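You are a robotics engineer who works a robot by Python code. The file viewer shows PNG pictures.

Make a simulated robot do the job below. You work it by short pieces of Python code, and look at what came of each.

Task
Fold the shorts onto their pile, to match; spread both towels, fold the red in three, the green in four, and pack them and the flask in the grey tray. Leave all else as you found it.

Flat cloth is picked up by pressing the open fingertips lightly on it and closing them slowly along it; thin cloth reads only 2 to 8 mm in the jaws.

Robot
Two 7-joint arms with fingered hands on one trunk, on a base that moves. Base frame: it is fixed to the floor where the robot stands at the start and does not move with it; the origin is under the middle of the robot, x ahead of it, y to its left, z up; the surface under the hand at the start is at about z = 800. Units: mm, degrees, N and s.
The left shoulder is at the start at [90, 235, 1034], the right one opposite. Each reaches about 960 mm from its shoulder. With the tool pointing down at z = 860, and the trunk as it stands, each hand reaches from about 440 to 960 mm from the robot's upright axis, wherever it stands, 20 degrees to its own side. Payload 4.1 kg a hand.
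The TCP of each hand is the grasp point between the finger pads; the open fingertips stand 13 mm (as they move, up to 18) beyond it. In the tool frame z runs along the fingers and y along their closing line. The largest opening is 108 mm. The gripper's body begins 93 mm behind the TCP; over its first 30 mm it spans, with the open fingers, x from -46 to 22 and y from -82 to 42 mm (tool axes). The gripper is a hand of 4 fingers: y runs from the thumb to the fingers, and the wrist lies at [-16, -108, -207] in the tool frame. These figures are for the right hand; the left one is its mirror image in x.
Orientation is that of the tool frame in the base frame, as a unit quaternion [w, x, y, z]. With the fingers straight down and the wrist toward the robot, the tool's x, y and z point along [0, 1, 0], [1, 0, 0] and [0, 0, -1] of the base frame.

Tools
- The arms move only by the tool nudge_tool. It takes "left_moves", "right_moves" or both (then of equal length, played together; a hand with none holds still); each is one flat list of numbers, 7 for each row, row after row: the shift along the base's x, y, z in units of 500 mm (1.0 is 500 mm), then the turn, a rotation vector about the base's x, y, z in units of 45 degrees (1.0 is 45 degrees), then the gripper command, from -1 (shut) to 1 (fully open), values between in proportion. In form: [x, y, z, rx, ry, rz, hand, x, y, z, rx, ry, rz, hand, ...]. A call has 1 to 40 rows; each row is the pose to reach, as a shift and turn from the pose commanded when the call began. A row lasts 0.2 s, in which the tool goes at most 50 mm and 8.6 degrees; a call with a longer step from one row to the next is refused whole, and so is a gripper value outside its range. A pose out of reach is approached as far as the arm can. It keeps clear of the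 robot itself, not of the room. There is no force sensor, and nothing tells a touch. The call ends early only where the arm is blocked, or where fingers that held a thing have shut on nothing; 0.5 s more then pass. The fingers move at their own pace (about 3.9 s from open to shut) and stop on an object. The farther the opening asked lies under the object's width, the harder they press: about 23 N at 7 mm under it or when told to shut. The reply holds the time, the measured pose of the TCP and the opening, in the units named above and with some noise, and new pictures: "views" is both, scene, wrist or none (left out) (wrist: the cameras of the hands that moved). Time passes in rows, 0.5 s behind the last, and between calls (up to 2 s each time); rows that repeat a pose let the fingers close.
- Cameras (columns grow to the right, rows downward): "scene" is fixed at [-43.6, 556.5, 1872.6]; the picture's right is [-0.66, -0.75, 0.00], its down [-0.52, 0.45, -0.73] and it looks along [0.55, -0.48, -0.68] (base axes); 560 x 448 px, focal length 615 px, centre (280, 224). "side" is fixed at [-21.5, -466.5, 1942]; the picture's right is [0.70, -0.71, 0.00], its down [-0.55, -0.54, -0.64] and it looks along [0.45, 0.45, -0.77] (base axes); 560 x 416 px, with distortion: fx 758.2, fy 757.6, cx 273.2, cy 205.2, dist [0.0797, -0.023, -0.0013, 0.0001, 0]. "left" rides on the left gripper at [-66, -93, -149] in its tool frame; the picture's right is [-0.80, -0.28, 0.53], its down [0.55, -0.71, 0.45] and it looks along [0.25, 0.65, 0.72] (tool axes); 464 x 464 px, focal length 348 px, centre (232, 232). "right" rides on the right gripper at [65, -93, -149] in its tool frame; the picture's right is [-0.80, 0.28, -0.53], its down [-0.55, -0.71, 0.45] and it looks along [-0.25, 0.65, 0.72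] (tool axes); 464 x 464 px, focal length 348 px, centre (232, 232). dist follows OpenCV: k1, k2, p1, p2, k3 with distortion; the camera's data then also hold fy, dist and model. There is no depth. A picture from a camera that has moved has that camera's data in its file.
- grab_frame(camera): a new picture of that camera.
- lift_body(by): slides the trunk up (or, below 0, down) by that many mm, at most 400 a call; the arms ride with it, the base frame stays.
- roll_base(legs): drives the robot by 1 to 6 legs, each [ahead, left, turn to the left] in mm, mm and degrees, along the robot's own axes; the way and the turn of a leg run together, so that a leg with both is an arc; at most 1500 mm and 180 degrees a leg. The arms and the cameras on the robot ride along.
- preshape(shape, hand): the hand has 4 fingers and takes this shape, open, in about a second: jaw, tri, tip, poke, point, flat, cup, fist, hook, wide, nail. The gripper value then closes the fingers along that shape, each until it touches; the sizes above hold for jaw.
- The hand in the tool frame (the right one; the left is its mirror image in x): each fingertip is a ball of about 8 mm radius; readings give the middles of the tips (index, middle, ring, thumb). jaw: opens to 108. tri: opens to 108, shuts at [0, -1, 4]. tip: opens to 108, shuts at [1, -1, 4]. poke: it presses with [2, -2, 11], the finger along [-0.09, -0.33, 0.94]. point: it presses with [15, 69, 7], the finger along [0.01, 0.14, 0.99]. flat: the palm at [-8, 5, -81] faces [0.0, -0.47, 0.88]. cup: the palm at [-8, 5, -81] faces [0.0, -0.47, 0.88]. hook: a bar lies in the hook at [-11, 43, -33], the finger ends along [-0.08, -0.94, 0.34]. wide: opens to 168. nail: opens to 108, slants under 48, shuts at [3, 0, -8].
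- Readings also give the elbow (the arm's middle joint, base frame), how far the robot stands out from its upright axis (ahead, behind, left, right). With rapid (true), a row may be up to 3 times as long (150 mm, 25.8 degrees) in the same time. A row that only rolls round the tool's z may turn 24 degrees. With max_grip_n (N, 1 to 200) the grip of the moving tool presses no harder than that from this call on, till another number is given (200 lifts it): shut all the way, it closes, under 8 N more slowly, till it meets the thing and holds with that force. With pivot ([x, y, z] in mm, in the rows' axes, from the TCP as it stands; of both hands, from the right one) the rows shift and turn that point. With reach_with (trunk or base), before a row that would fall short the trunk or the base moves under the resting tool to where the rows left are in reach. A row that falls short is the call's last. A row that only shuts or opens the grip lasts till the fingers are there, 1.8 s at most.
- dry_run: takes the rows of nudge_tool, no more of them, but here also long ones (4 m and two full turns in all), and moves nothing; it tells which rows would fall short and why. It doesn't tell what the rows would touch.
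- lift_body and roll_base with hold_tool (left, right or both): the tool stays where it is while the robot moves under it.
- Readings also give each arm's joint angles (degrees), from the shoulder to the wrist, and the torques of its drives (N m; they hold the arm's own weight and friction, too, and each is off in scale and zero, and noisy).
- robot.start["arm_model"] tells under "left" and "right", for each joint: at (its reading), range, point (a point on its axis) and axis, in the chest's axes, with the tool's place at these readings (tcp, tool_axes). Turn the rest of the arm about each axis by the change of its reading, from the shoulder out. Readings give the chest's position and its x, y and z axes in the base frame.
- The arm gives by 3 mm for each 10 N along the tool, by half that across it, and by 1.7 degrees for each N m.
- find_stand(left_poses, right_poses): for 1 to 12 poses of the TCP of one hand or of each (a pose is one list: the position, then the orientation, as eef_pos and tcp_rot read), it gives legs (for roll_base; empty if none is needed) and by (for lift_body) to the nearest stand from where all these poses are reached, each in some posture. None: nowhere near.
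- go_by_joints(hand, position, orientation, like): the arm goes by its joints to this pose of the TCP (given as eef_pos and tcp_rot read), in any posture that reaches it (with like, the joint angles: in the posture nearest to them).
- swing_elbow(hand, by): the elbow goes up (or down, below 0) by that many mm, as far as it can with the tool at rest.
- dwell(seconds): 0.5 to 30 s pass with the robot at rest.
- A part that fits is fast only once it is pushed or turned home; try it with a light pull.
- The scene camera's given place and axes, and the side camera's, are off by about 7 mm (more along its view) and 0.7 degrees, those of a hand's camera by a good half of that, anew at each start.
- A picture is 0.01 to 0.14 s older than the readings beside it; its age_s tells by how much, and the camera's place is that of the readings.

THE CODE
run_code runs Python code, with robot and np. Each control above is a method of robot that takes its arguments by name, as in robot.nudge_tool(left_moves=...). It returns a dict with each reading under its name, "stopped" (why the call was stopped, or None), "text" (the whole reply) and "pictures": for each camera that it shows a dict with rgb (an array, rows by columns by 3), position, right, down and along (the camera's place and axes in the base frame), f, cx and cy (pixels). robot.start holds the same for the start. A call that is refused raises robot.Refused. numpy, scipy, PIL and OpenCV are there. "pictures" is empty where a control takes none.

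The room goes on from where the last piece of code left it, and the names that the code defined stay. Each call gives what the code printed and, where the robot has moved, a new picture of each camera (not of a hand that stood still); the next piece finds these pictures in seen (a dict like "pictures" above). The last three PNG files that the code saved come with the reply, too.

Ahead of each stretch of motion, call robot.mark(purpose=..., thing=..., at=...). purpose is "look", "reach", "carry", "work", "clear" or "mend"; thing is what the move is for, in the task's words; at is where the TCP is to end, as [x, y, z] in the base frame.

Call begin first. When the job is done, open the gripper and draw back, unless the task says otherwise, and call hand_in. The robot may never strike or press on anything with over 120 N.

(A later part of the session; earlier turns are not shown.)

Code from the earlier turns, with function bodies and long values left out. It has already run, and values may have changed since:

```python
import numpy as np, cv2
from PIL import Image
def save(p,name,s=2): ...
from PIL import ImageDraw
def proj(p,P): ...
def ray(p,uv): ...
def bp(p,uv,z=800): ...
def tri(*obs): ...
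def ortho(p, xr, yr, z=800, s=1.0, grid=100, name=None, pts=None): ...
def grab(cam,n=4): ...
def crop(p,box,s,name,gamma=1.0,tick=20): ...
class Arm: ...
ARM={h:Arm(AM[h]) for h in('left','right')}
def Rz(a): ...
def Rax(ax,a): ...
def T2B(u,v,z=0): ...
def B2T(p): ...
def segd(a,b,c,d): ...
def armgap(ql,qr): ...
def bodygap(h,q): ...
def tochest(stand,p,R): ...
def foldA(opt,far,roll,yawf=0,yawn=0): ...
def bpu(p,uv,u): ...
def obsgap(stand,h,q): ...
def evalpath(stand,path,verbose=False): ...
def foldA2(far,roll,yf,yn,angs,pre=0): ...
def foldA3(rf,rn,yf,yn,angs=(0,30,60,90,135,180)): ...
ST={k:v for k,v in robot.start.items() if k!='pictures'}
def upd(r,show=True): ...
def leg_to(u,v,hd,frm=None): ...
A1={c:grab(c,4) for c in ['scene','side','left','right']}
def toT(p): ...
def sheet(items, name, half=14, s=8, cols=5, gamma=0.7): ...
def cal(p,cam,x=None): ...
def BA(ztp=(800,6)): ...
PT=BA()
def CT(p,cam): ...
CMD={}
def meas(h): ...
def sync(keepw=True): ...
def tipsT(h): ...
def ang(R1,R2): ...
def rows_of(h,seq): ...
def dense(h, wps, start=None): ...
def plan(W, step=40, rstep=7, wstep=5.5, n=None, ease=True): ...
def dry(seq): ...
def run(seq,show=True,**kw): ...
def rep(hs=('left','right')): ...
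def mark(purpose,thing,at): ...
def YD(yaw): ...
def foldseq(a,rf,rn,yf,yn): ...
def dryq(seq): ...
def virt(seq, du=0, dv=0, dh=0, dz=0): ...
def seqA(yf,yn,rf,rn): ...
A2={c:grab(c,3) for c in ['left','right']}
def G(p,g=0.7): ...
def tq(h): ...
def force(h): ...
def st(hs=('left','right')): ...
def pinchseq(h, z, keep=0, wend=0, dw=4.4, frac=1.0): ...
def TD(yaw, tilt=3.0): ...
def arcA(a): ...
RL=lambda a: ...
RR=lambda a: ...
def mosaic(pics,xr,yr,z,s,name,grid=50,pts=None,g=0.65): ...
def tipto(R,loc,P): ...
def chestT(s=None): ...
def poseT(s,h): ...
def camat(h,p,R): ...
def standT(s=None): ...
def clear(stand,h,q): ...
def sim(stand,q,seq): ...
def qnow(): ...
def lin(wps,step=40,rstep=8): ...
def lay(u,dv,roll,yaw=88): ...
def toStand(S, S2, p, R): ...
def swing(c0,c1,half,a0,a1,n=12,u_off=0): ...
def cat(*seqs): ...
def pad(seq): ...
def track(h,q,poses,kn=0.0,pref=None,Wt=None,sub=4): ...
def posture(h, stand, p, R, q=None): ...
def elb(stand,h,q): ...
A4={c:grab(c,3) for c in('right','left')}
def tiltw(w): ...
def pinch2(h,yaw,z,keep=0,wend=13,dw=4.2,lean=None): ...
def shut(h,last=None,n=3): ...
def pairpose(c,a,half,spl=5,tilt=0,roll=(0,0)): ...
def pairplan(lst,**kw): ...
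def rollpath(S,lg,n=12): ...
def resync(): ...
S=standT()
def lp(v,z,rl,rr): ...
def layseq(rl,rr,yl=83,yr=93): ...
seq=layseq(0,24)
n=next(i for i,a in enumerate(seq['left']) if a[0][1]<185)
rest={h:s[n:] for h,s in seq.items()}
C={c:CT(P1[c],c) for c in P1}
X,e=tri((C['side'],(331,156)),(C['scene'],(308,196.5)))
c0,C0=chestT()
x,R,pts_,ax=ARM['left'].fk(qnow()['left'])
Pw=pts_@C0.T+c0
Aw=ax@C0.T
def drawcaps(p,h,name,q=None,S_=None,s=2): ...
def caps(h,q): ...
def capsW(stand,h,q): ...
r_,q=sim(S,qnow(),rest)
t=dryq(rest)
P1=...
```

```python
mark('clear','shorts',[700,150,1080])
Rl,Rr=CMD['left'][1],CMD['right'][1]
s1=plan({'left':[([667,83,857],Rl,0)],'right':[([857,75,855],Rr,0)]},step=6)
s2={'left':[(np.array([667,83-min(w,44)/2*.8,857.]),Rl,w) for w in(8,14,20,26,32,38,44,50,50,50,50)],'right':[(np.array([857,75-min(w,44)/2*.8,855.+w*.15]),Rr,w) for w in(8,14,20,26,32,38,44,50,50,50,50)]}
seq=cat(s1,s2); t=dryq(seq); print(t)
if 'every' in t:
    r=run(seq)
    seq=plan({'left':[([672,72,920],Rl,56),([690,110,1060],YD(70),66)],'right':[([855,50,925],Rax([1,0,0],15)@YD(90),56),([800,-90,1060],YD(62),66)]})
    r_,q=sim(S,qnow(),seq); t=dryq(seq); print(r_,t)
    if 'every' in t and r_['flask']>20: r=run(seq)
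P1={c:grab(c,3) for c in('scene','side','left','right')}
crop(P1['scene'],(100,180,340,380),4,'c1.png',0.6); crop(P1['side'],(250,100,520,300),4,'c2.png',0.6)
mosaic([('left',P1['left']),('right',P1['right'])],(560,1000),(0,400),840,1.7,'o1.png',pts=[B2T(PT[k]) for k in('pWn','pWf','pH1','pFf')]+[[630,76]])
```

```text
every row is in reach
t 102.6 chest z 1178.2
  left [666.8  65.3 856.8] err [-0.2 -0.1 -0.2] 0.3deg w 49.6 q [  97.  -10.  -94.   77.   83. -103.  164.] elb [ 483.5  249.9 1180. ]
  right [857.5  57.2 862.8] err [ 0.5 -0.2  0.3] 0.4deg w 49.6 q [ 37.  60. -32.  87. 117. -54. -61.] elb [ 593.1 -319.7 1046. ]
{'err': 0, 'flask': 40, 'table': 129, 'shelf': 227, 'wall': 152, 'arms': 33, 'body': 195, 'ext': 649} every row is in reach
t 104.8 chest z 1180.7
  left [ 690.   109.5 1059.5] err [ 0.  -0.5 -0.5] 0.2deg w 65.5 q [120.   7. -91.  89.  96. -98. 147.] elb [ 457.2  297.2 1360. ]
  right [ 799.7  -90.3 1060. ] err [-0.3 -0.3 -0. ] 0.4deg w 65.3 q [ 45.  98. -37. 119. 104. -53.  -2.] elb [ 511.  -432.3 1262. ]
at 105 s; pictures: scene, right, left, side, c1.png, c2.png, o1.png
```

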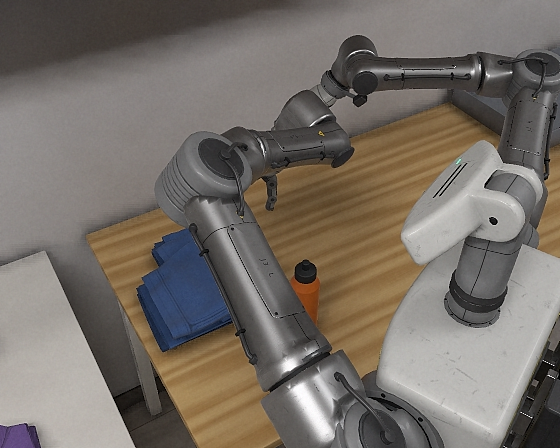

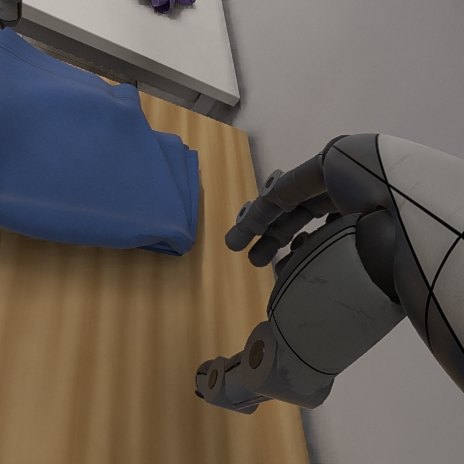

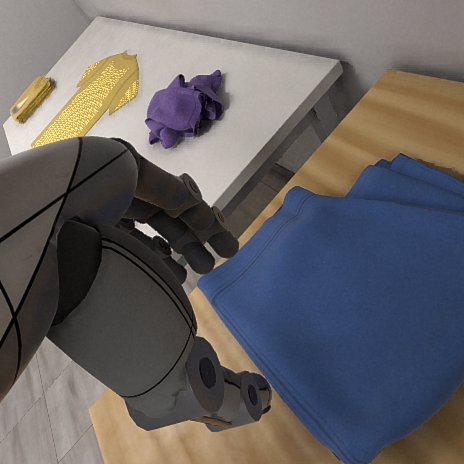

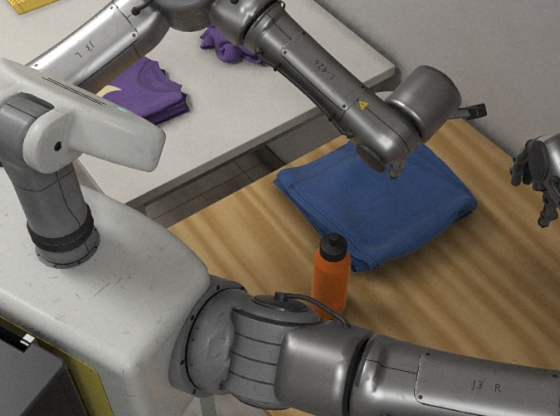

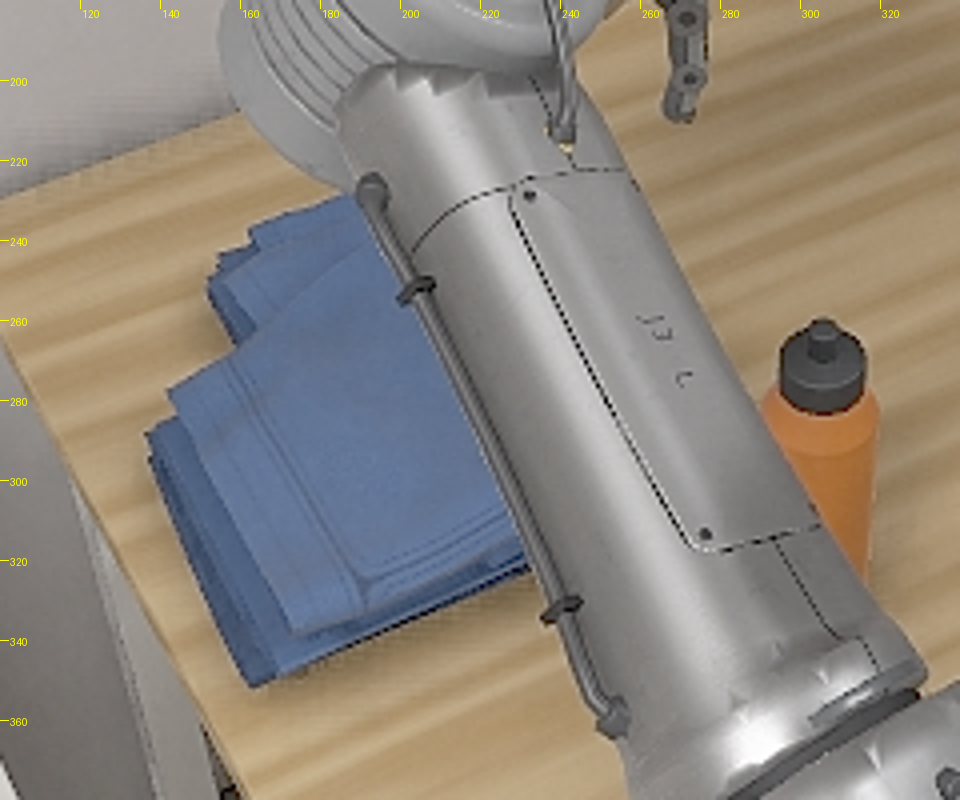

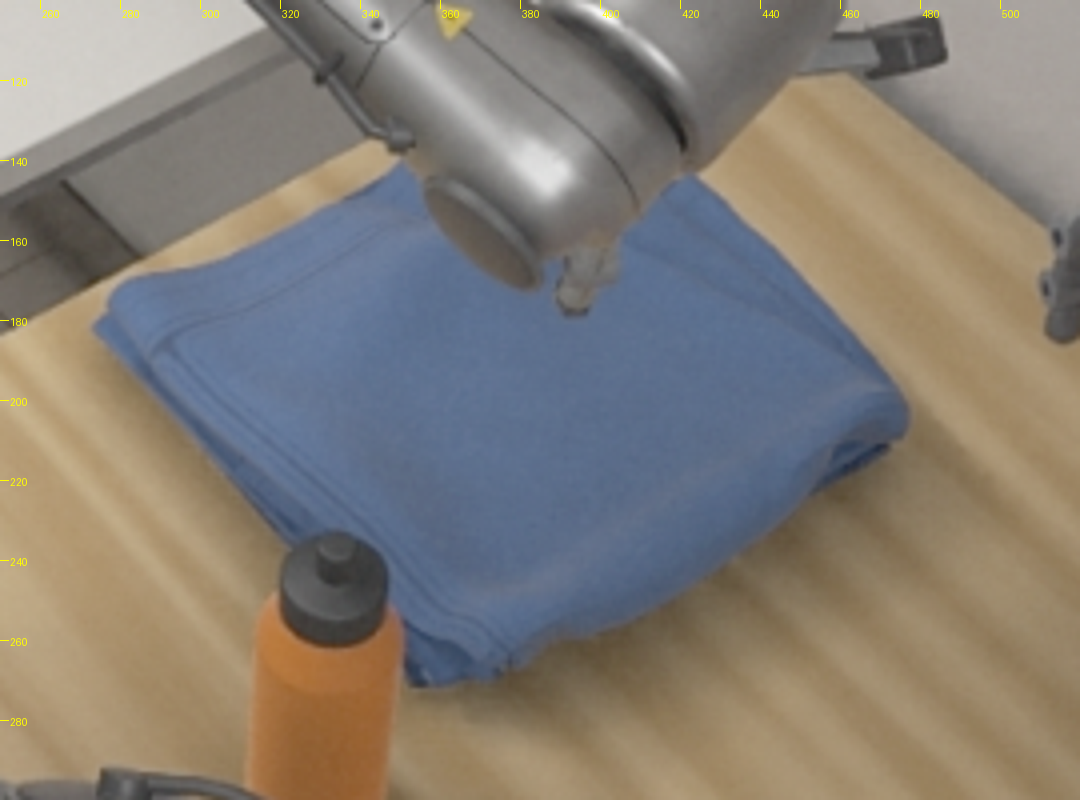

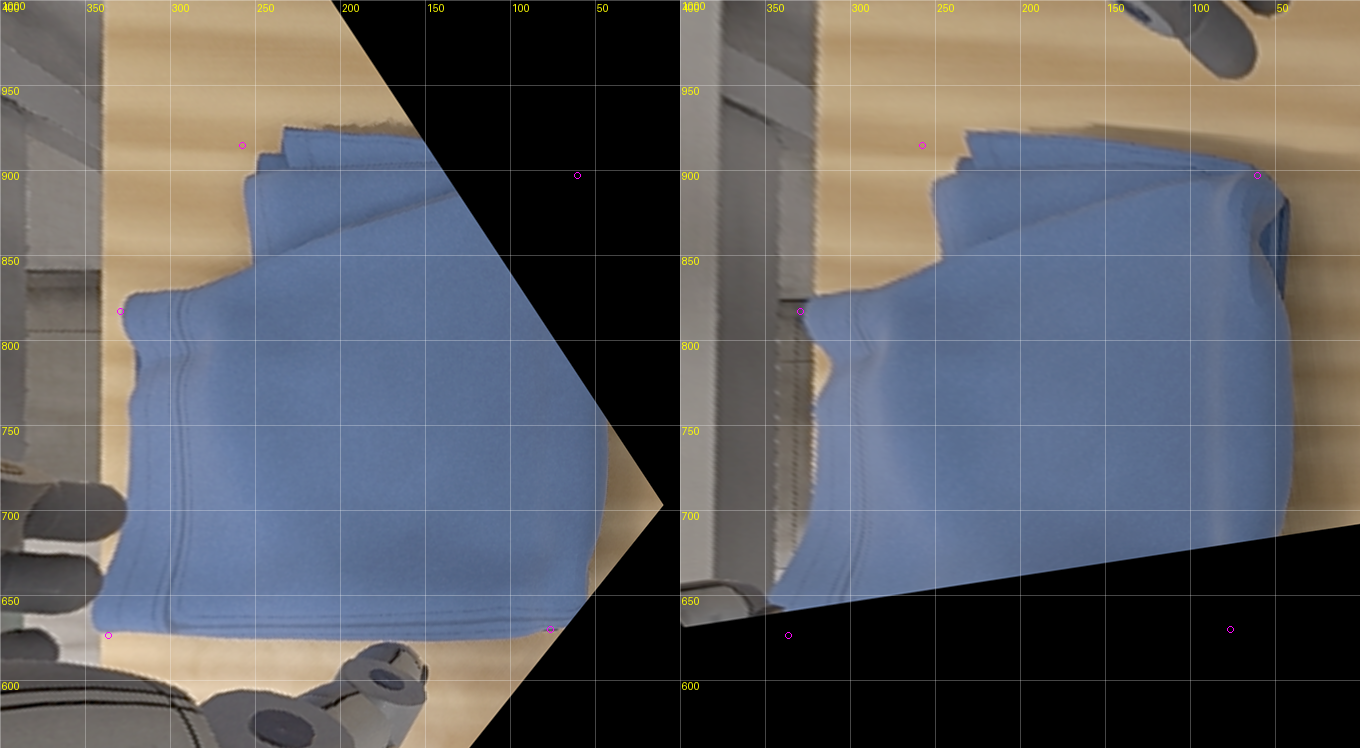

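```python
crop(A1['right'],(0,140,280,310),5,'c1.png',0.6)
crop(A2['right'],(0,160,280,370),4.5,'c2.png',0.6)
mosaic([('right',A2['right'])],(350,760),(-1500,-780),815,1.9,'o1.png')
```

```text
at 105 s; pictures: c1.png, c2.png, o1.png
```

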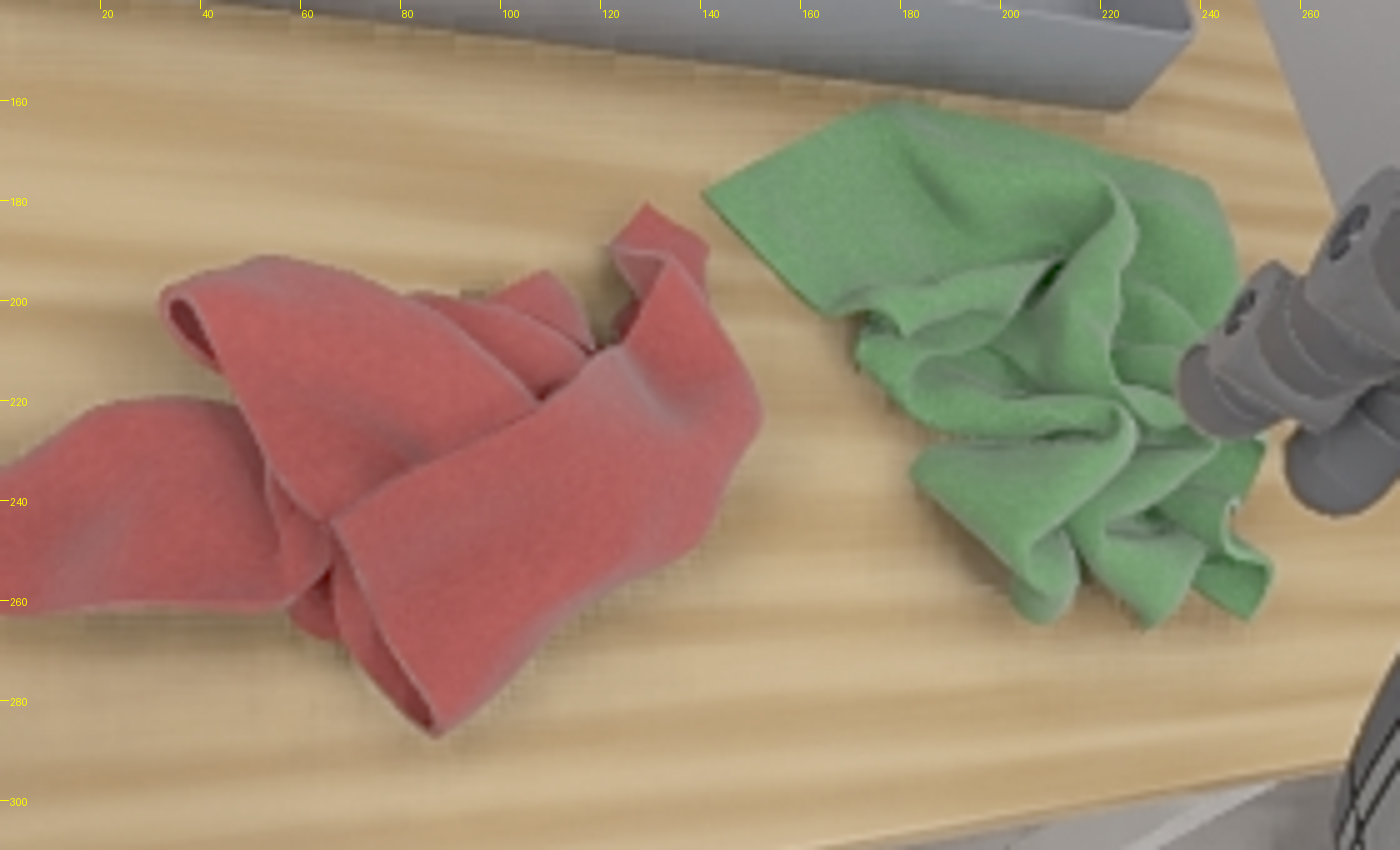

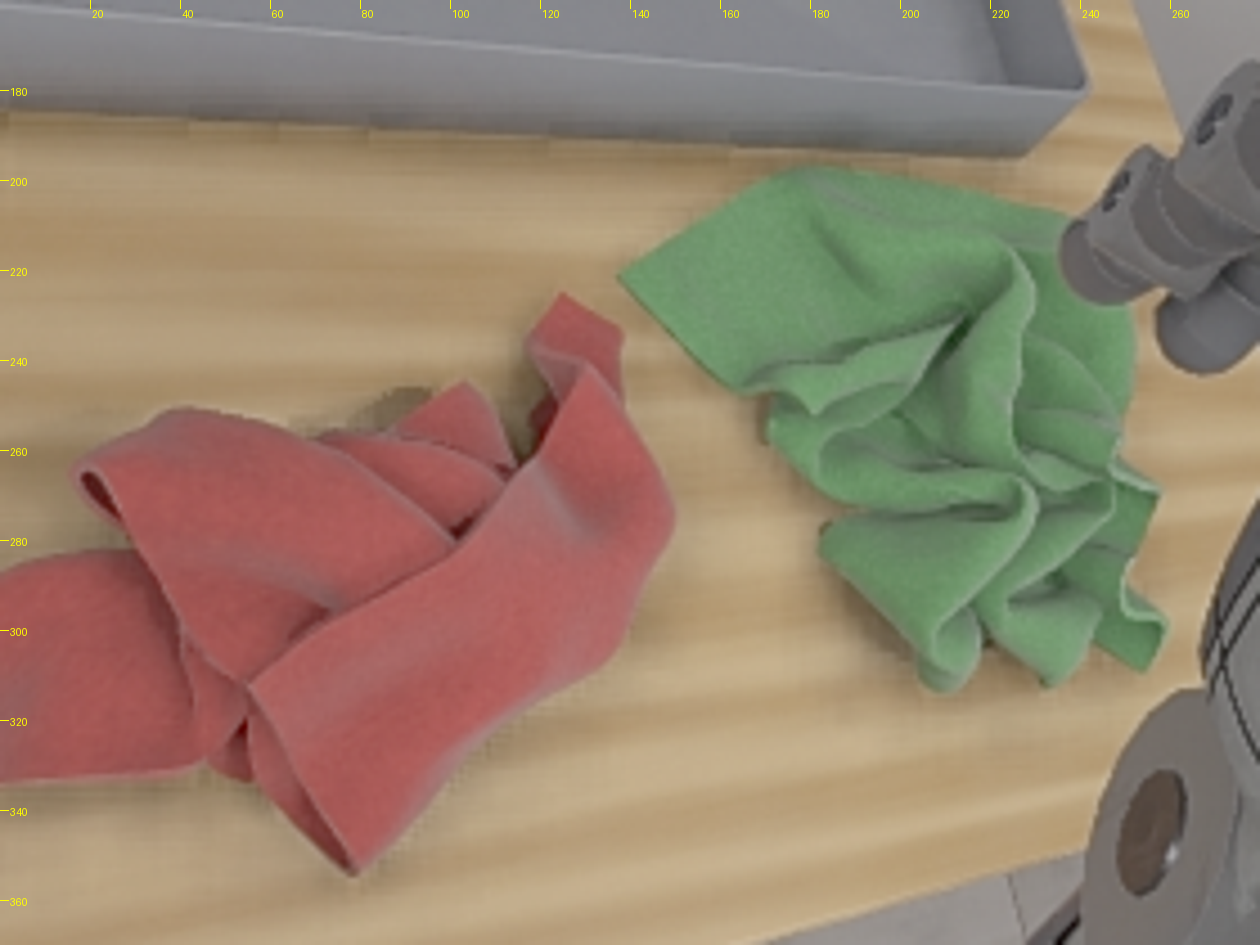

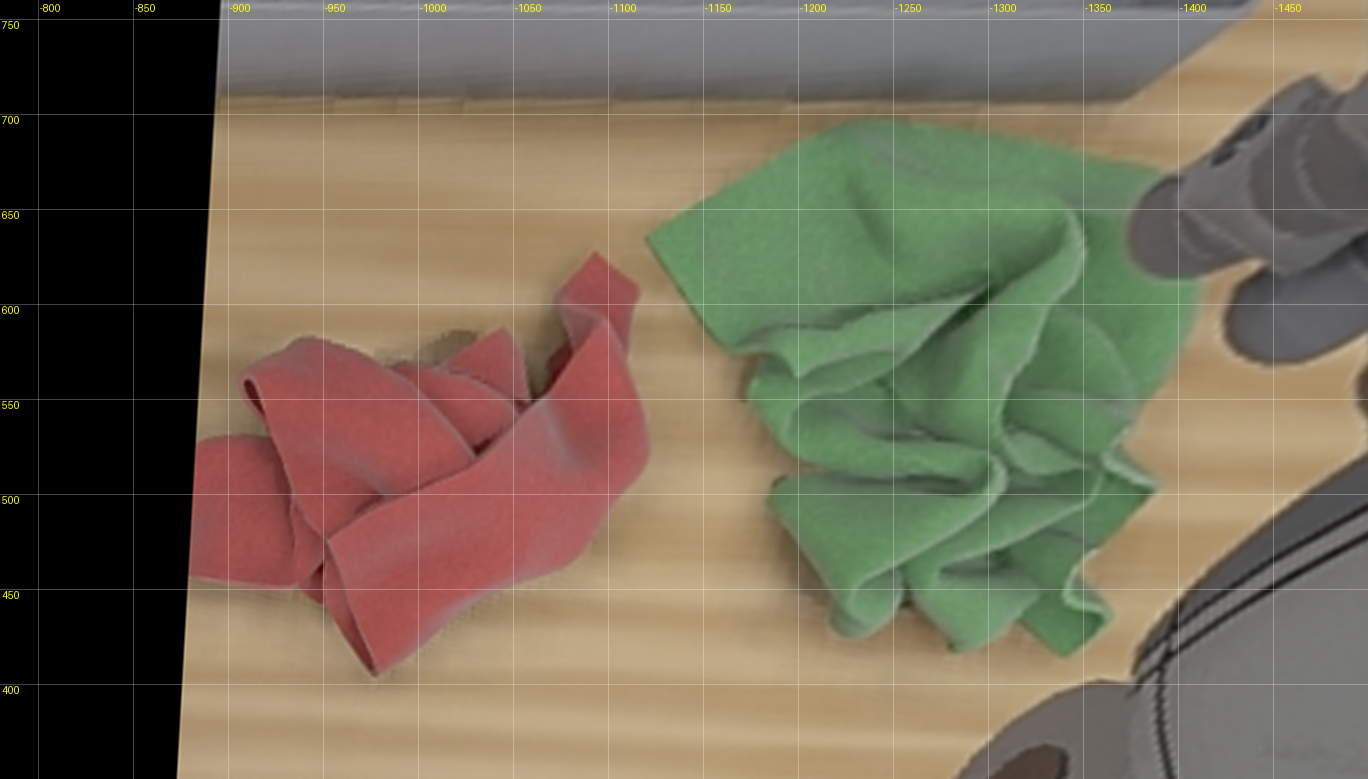

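```python
S=standT(); S3=(-90,-650,0,S[3])
pre={'left':([520,-380,1075],TD(-15,0)),'right':([490,-870,1060],TD(10,0))}
tl,tr=[toStand(S3,S,*pre[h]) for h in('left','right')]; print(tl[0],tr[0])
seq=plan({'left':[(tl[0],tl[1],70)],'right':[(tr[0],tr[1],46)]},step=44)
r_,q=sim(S,qnow(),seq); print(r_,[np.degrees(q[h]).round() for h in q],[elb(S,h,q[h]) for h in q]); t=dryq(seq); print(len(seq['left']),t)
lg=leg_to(*S3[:3]); print(lg,[(int(clear(s_,'left',q['left'])[0]),int(clear(s_,'right',q['right'])[0]),int(s_[0])) for s_ in rollpath(S,lg,16)])
if 'every' in t and r_['flask']>30:
    mark('reach','red towel',[490,-870,1060])
    r=run(seq)
    r=upd(robot.roll_base(legs=[lg]),False); print(r['stopped']); sync(); rep(); print(standT())
    B1={c:grab(c,3) for c in('scene','side','left','right')}
    crop(B1['side'],(250,100,520,300),4,'c2.png',0.6); crop(B1['scene'],(100,180,340,380),4,'c1.png',0.6)
```

```text
[ 557.7  554.5 1075. ] [ 732.8   95.8 1060. ]
{'err': 0, 'flask': 167, 'table': 300, 'shelf': 228, 'wall': 223, 'arms': 95, 'body': 201, 'ext': 593} [array([ 102.,   84., -101.,  128.,   70.,  -49.,   60.]), array([ 61.,  71., -49., 134.,  61., -82.,  66.])] [array([ 128.4,  664.9, 1338.6]), array([ 626.2, -311.1, 1185.6])]
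12 every row is in reach
[-351.09311265320076, -652.4923243359293, -24.400000000000006] [(390, 197, 109), (344, 210, 104), (303, 236, 98), (266, 270, 91), (223, 311, 82), (183, 356, 72), (153, 404, 61), (135, 455, 49), (134, 507, 36), (150, 560, 21), (180, 614, 5), (218, 668, -11), (263, 723, -29), (312, 778, -48), (363, 832, -68), (416, 887, -89)]
t 108.4 chest z 1181.4
  left [ 557.   554.3 1074.9] err [-0.7 -0.2 -0.1] 0.2deg w 69.9 q [ 105.   86. -104.  129.   70.  -48.   61.] elb [ 124.2  661.8 1346.1]
  right [ 732.5   95.6 1060.6] err [-0.3 -0.3  0.6] 0.3deg w 46.6 q [ 62.  71. -48. 136.  61. -83.  67.] elb [ 628.2 -311.6 1186. ]
None
t 112.9 chest z 1181.4
  left [ 512.4 -375.3 1075.1] err [0. 0. 0.] 0.0deg w 69.9 q [ 105.   86. -104.  129.   70.  -48.   61.] elb [ 165.6  -95.2 1346. ]
  right [ 478.8 -864.8 1060.6] err [0. 0. 0.] 0.0deg w 46.6 q [ 62.  71. -48. 136.  61. -83.  67.] elb [  213.8 -1191.   1186. ]
(np.float64(-96.59519504427998), np.float64(-642.8215368936837), -0.8999999999999986, 1181.4)
at 113 s; pictures: scene, right, left, side, c2.png, c1.png
```

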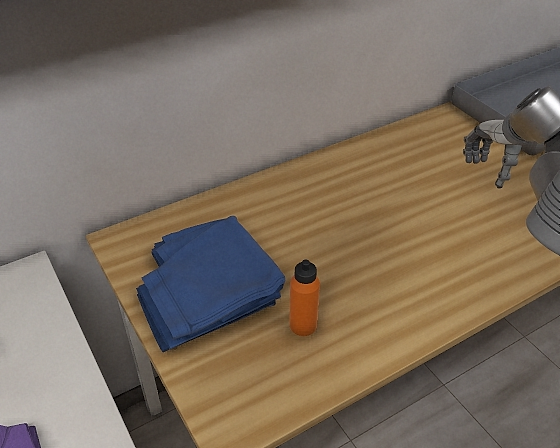

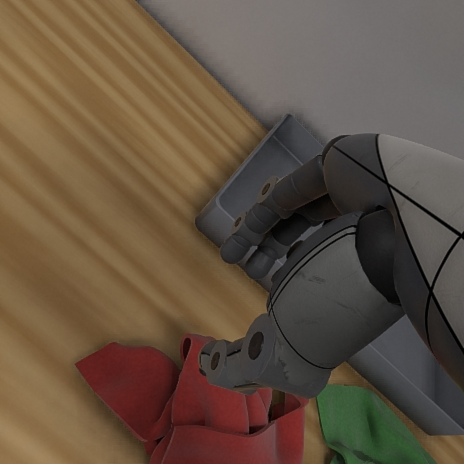

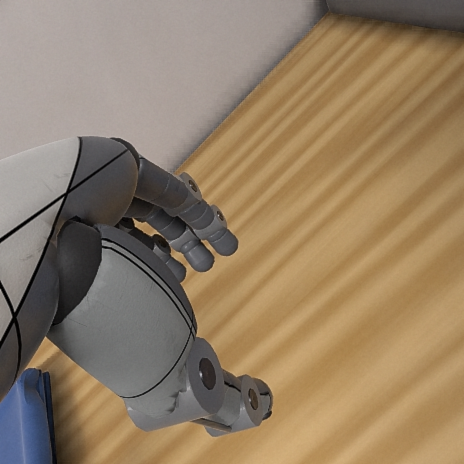

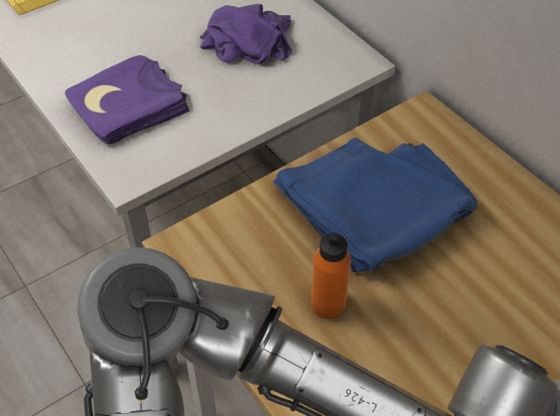

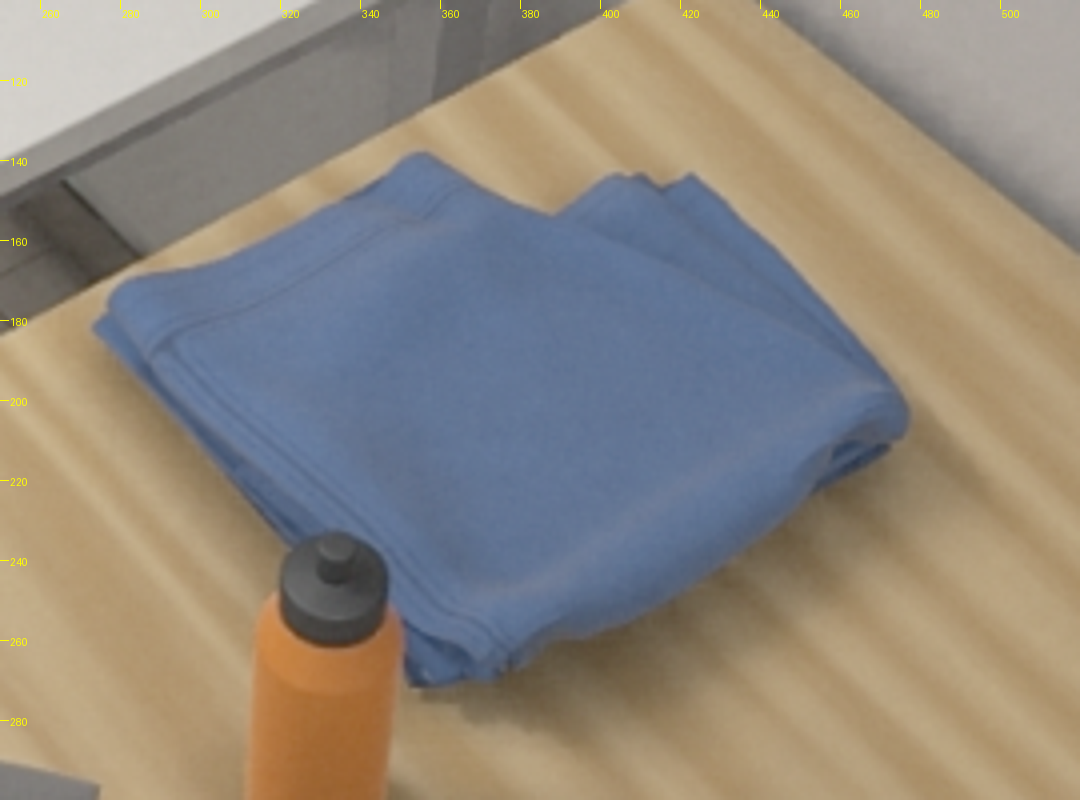

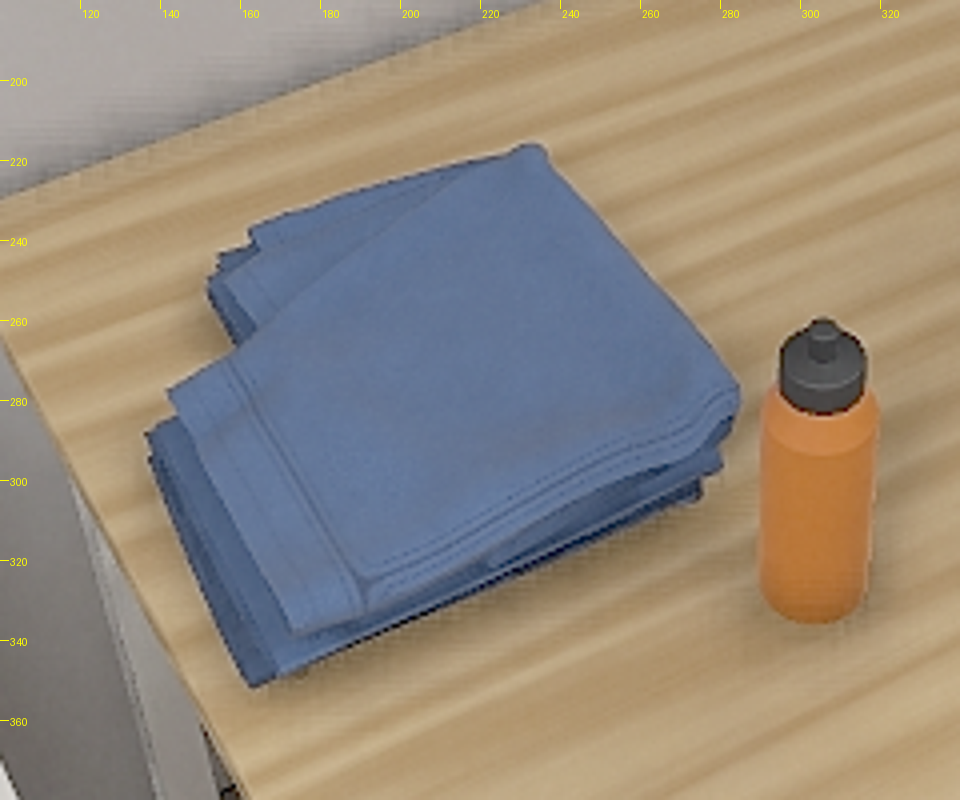

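```python
crop(B1['right'],(50,310,330,464),4.5,'c1.png',0.6)
crop(A4['right'],(120,240,340,450),4.5,'c2.png',0.6)
mosaic([('right',B1['right']),('right',A4['right'])],(400,620),(-1020,-790),804,3,'o1.png',grid=20)
print(tri((CT(B1['right'],'right'),(73.5,363.5)),(CT(A4['right'],'right'),(149,408))))
print(tri((CT(B1['right'],'right'),(111,342)),(CT(A4['right'],'right'),(157,350))))
```

```text
(array([ 469.9, -835.5,  800.3]), [0.8, 0.8])
(array([ 511.1, -852.7,  799.9]), [1.9, 1.9])
at 113 s; pictures: c1.png, c2.png, o1.png
```

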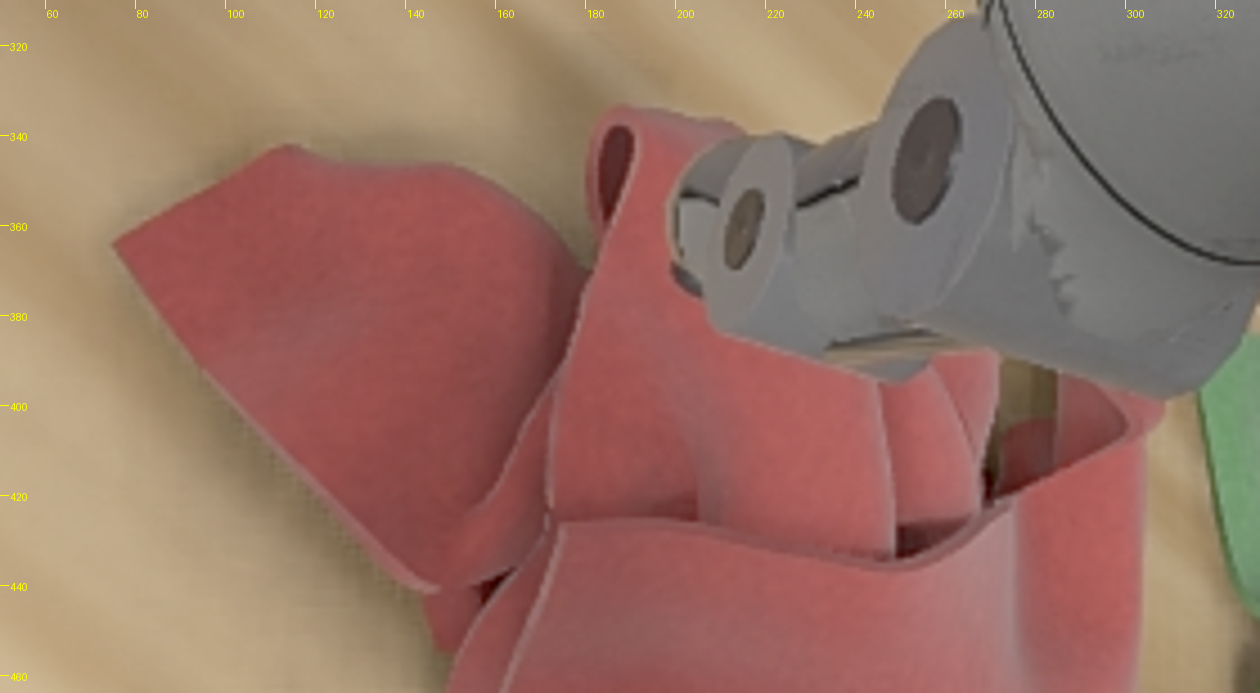

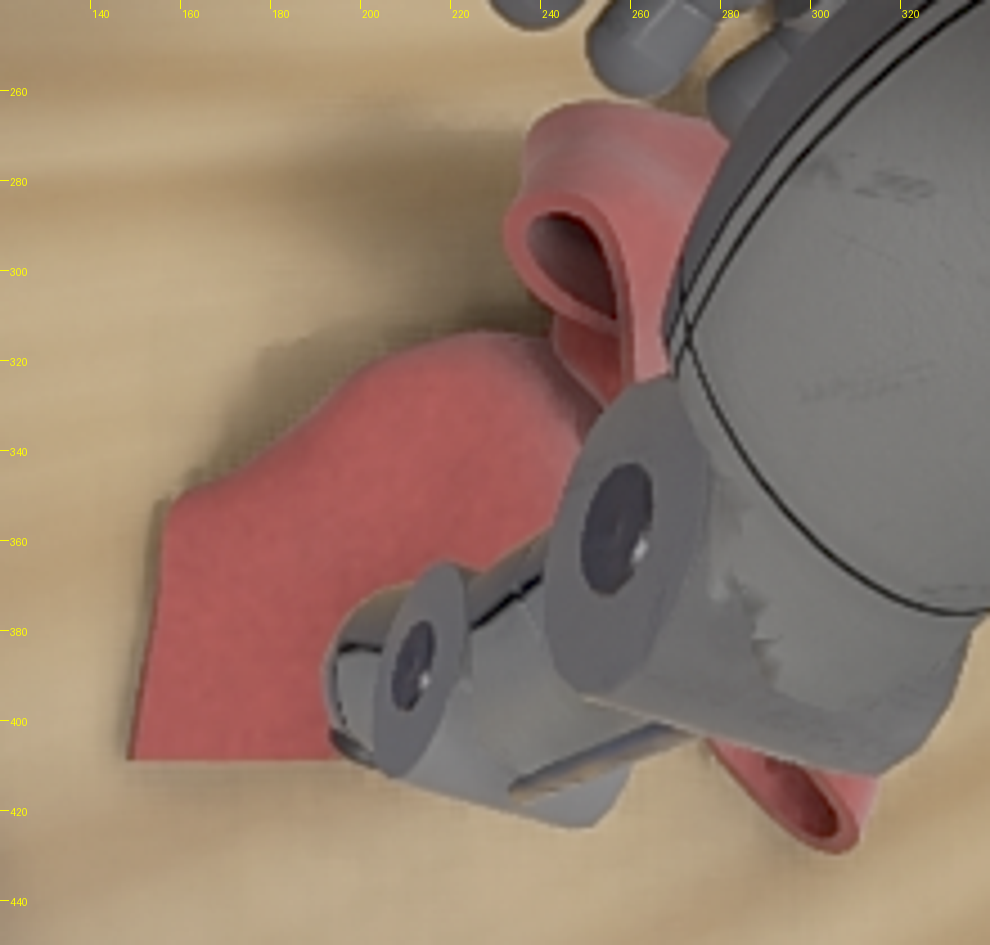

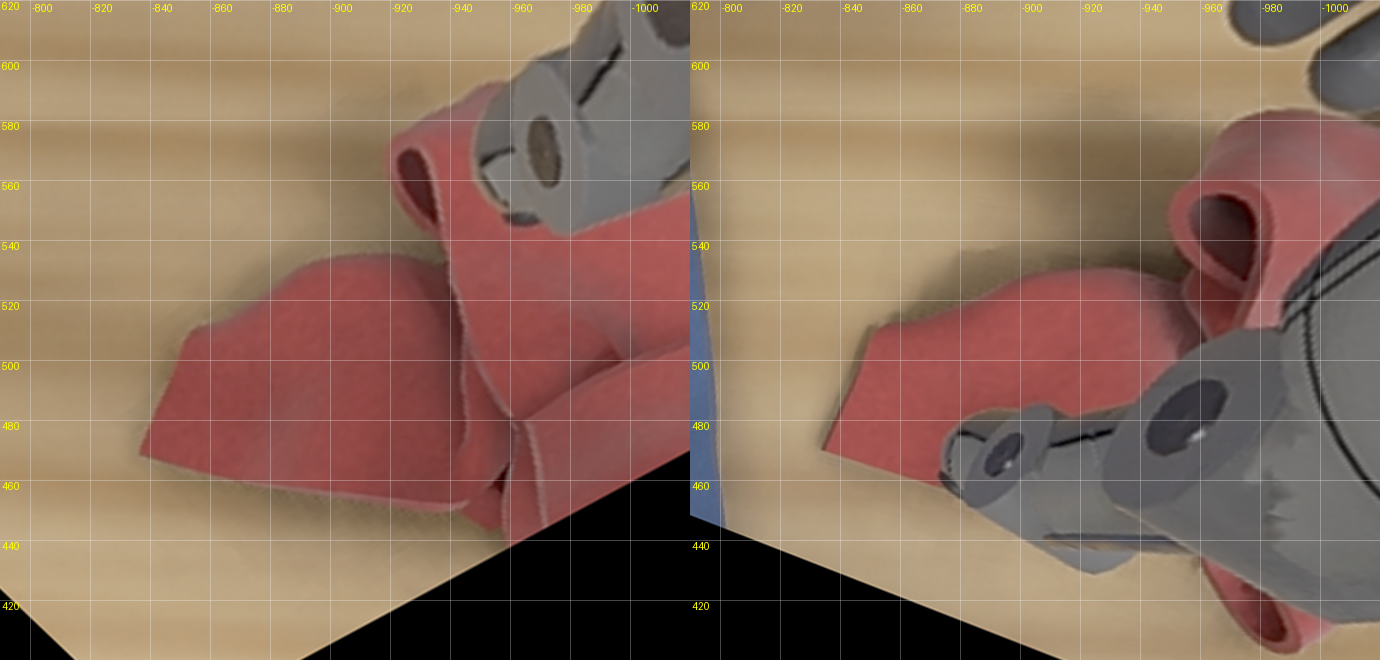

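```python
S=standT(); yaw=-52; w0=40
cor=np.array([469.,-836.5,0]); d=YD(yaw)[:,1]
th=np.array([476.,-847,0]); R=TD(yaw,tiltw(w0)); c=th-R@np.array([-3,-(w0+15)/2,2.2]); c[2]=0; print(c)
seq=plan({'right':[(c+[0,0,880],R,w0),(c+[0,0,826],),(c+[0,0,812],)]},step=30)
r_,q=sim(S,qnow(),seq); t=dryq(seq); print(len(seq['right']),r_,t)
if 'every' in t:
    mark('reach','red towel',c+[0,0,812]); r=run(seq); st(['right']); print(tipsT('right'))
```

```text
[ 495.2 -866.7    0. ]
13 {'err': 0, 'flask': 763, 'table': 64, 'shelf': 999, 'wall': 543, 'arms': 323, 'body': 262, 'ext': 468} every row is in reach
t 115.9 chest z 1181.8
  right [ 495.  -865.2  817.3] err [-0.2  1.5  5.3] 0.9deg w 39.5 q [  62.   49.  -87.  118.   38. -104.  137.] elb [  292.3 -1093.2  1094. ]
  right cmd z 812.0 err [-0.2  1.5  5.3] w 39.5 tipz [3.4, 3.3, -0.6, 2.8] F [-3.3 -1.8 28.1]
[[ 518.8 -880.4  815.6]
 [ 502.2 -891.9  815.7]
 [ 490.4 -903.8  819.8]
 [ 476.3 -845.8  812.8]]
at 116 s; pictures: scene, right, side
```

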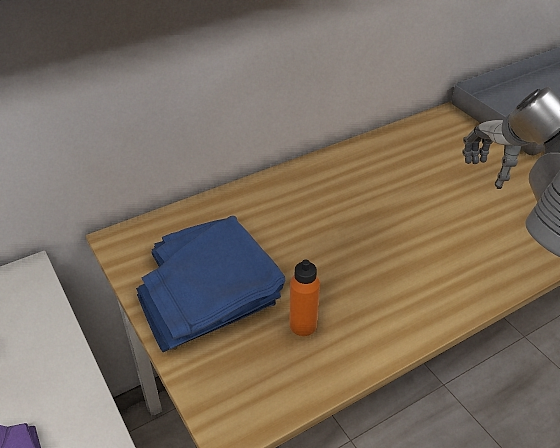

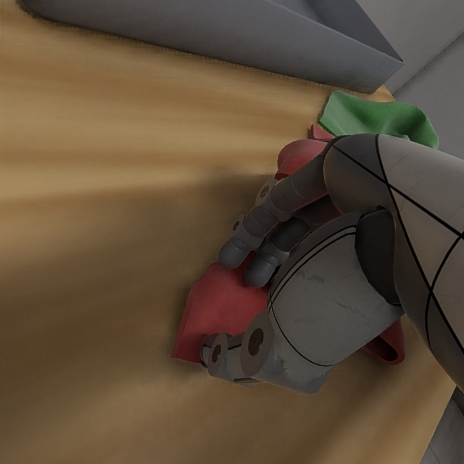

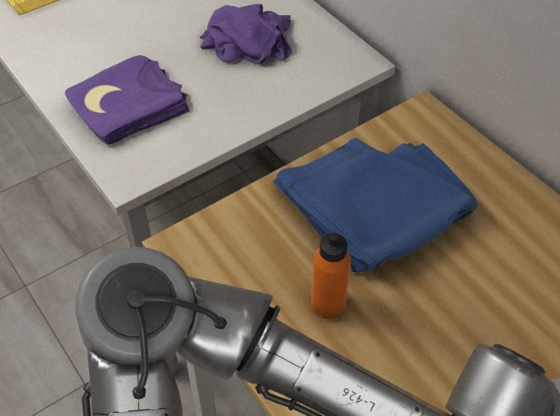

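```python
seq={'right':pinch2('right',yaw,813.5,keep=1,wend=14)}
seq['right']+=shut('right',seq['right'][-1])
r=run(seq,show=False); st(['right'])
r=run(plan({'right':[(CMD['right'][0]+[0,5,45],)]},step=14)); print(ST['right_fingertips'])
p=grab('right',2); crop(p,(100,180,400,464),3,'c1.png',0.55)
```

```text
right cmd z 812.0 err [0.6 0.1 4.1] w 3.8 tipz [3.9, 0.7, 0.4, -0.7] F [-5.7  0.  30.8]
t 120.4 chest z 1181.0
  right [ 503.  -871.9  857. ] err [-0.2  0.1 -0. ] 0.3deg w 0.0 q [  65.   50.  -85.  121.   40. -108.  137.] elb [  296.1 -1097.6  1116. ]
[[4.6, 13.3, 6.4], [-9.9, 0.3, 1.0], [-26.5, 1.5, 0.1], [4.3, 5.0, -0.6]]
at 121 s; pictures: scene, right, side, c1.png
```

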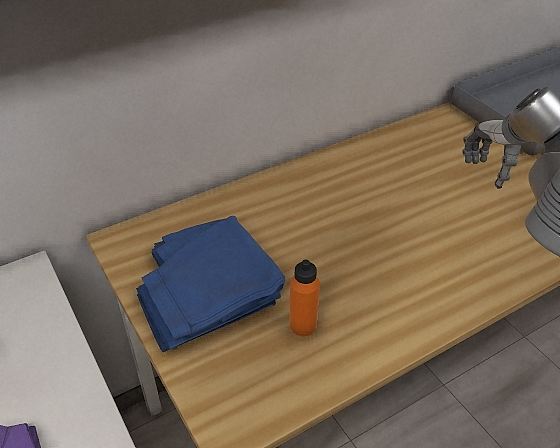

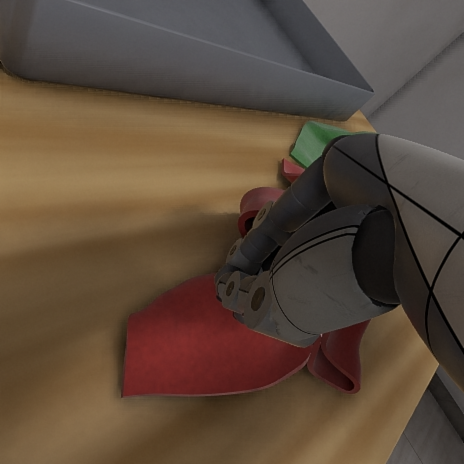

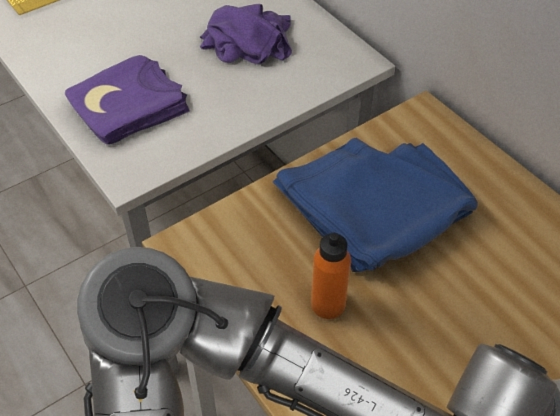

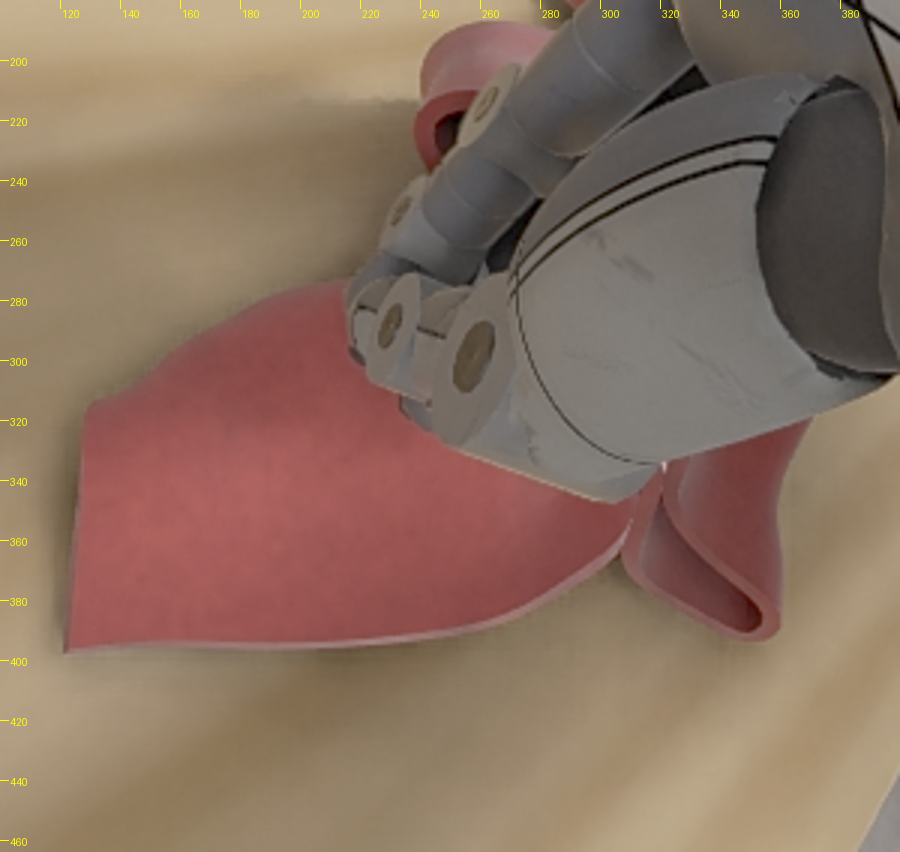

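```python
B2=p
mosaic([('right',B2),('right',B1['right'])],(400,620),(-1020,-790),803,3,'o1.png',grid=20,pts=tipsT('right'))
```

```text
at 121 s; pictures: o1.png
```

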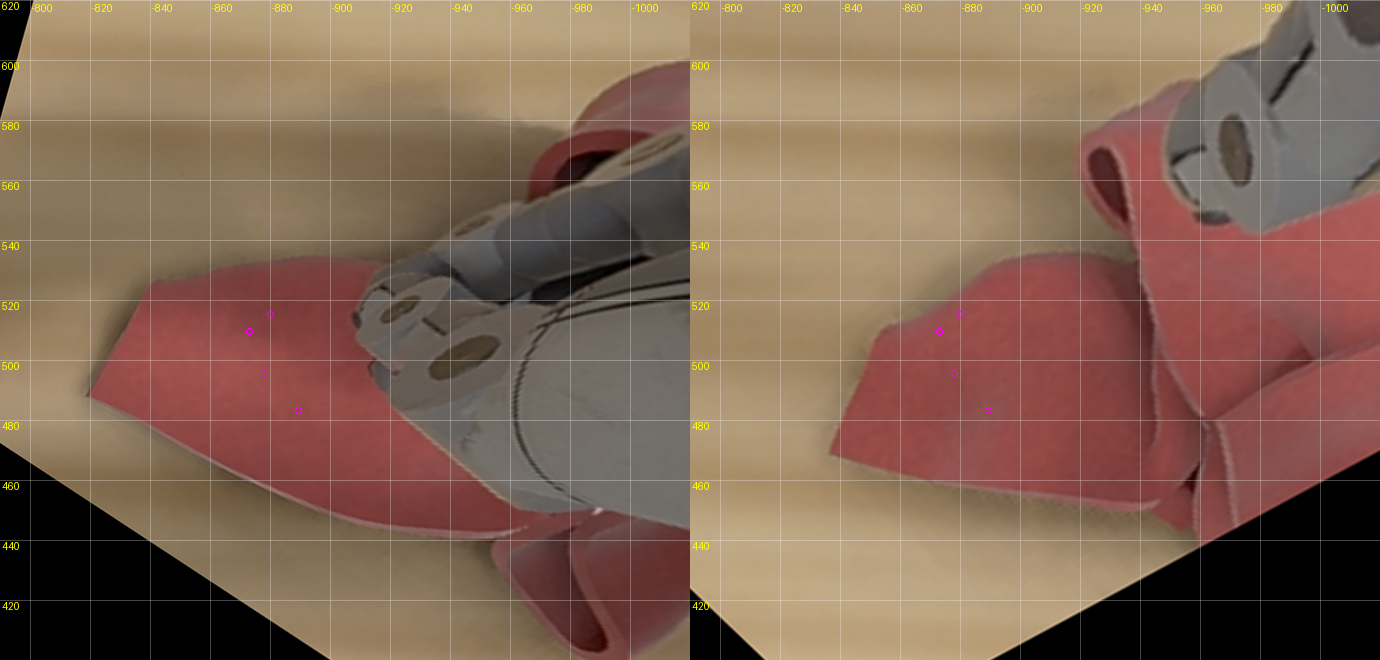

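```python
yaw=-78; w0=64
R=TD(yaw,3.2); th=np.array([492.,-833,0]); c=th-R@np.array([-4,-(w0+15)/2,2.2]); c[2]=0; print(c)
seq=plan({'right':[(c+[0,0,850],R,w0)]},wstep=5); seq['right']+=[seq['right'][-1]]*3
seq=cat(seq,{'right':[(c+[0,0,z],R,w0) for z in(838,826,818,813.5)]})
r_,q=sim(S,qnow(),seq); t=dryq(seq); print(len(seq['right']),r_,t,np.degrees(q['right']))
if 'every' in t:
    mark('mend','red towel',c+[0,0,813.5]); r=run(seq); st(['right']); print(tipsT('right'))
    pa=grab('right',1)
    r=run({'right':pinch2('right',yaw,813,keep=0.6,wend=20)},show=False); st(['right']); print(tipsT('right'))
    p=grab('right',2); crop(pa,(100,180,400,464),3,'c2.png',0.55); crop(p,(100,180,400,464),3,'c1.png',0.55)
```

```text
[ 504.1 -870.6    0. ]
21 {'err': 0, 'flask': 756, 'table': 65, 'shelf': 999, 'wall': 506, 'arms': 321, 'body': 270, 'ext': 521} every row is in reach [  67.5   42.6  -87.1  107.8   56.8 -110.3  158.2]
t 125.5 chest z 1182.0
  right [ 504.5 -869.8  819.3] err [0.4 0.8 5.8] 1.2deg w 63.8 q [  76.   44.  -96.  109.   63. -105.  163.] elb [  334.6 -1044.3  1152. ]
  right cmd z 813.5 err [0.4 0.8 5.8] w 63.8 tipz [4.3, 3.0, 0.7, 3.1] F [-4.   0.9 32.8]
[[ 522.3 -907.1  817.9]
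 [ 502.7 -910.   819.3]
 [ 485.8 -914.9  821.8]
 [ 492.9 -831.3  813.3]]
  right cmd z 811.8 err [ 1.  -0.   5.9] w 19.9 tipz [3.2, 2.0, -0.2, -2.6] F [-6.7  3.7 33.3]
[[ 519.5 -895.3  815.7]
 [ 501.7 -901.7  817.2]
 [ 485.5 -907.8  819.8]
 [ 510.2 -881.1  820.1]]
at 129 s; pictures: scene, right, side, c2.png, c1.png
```

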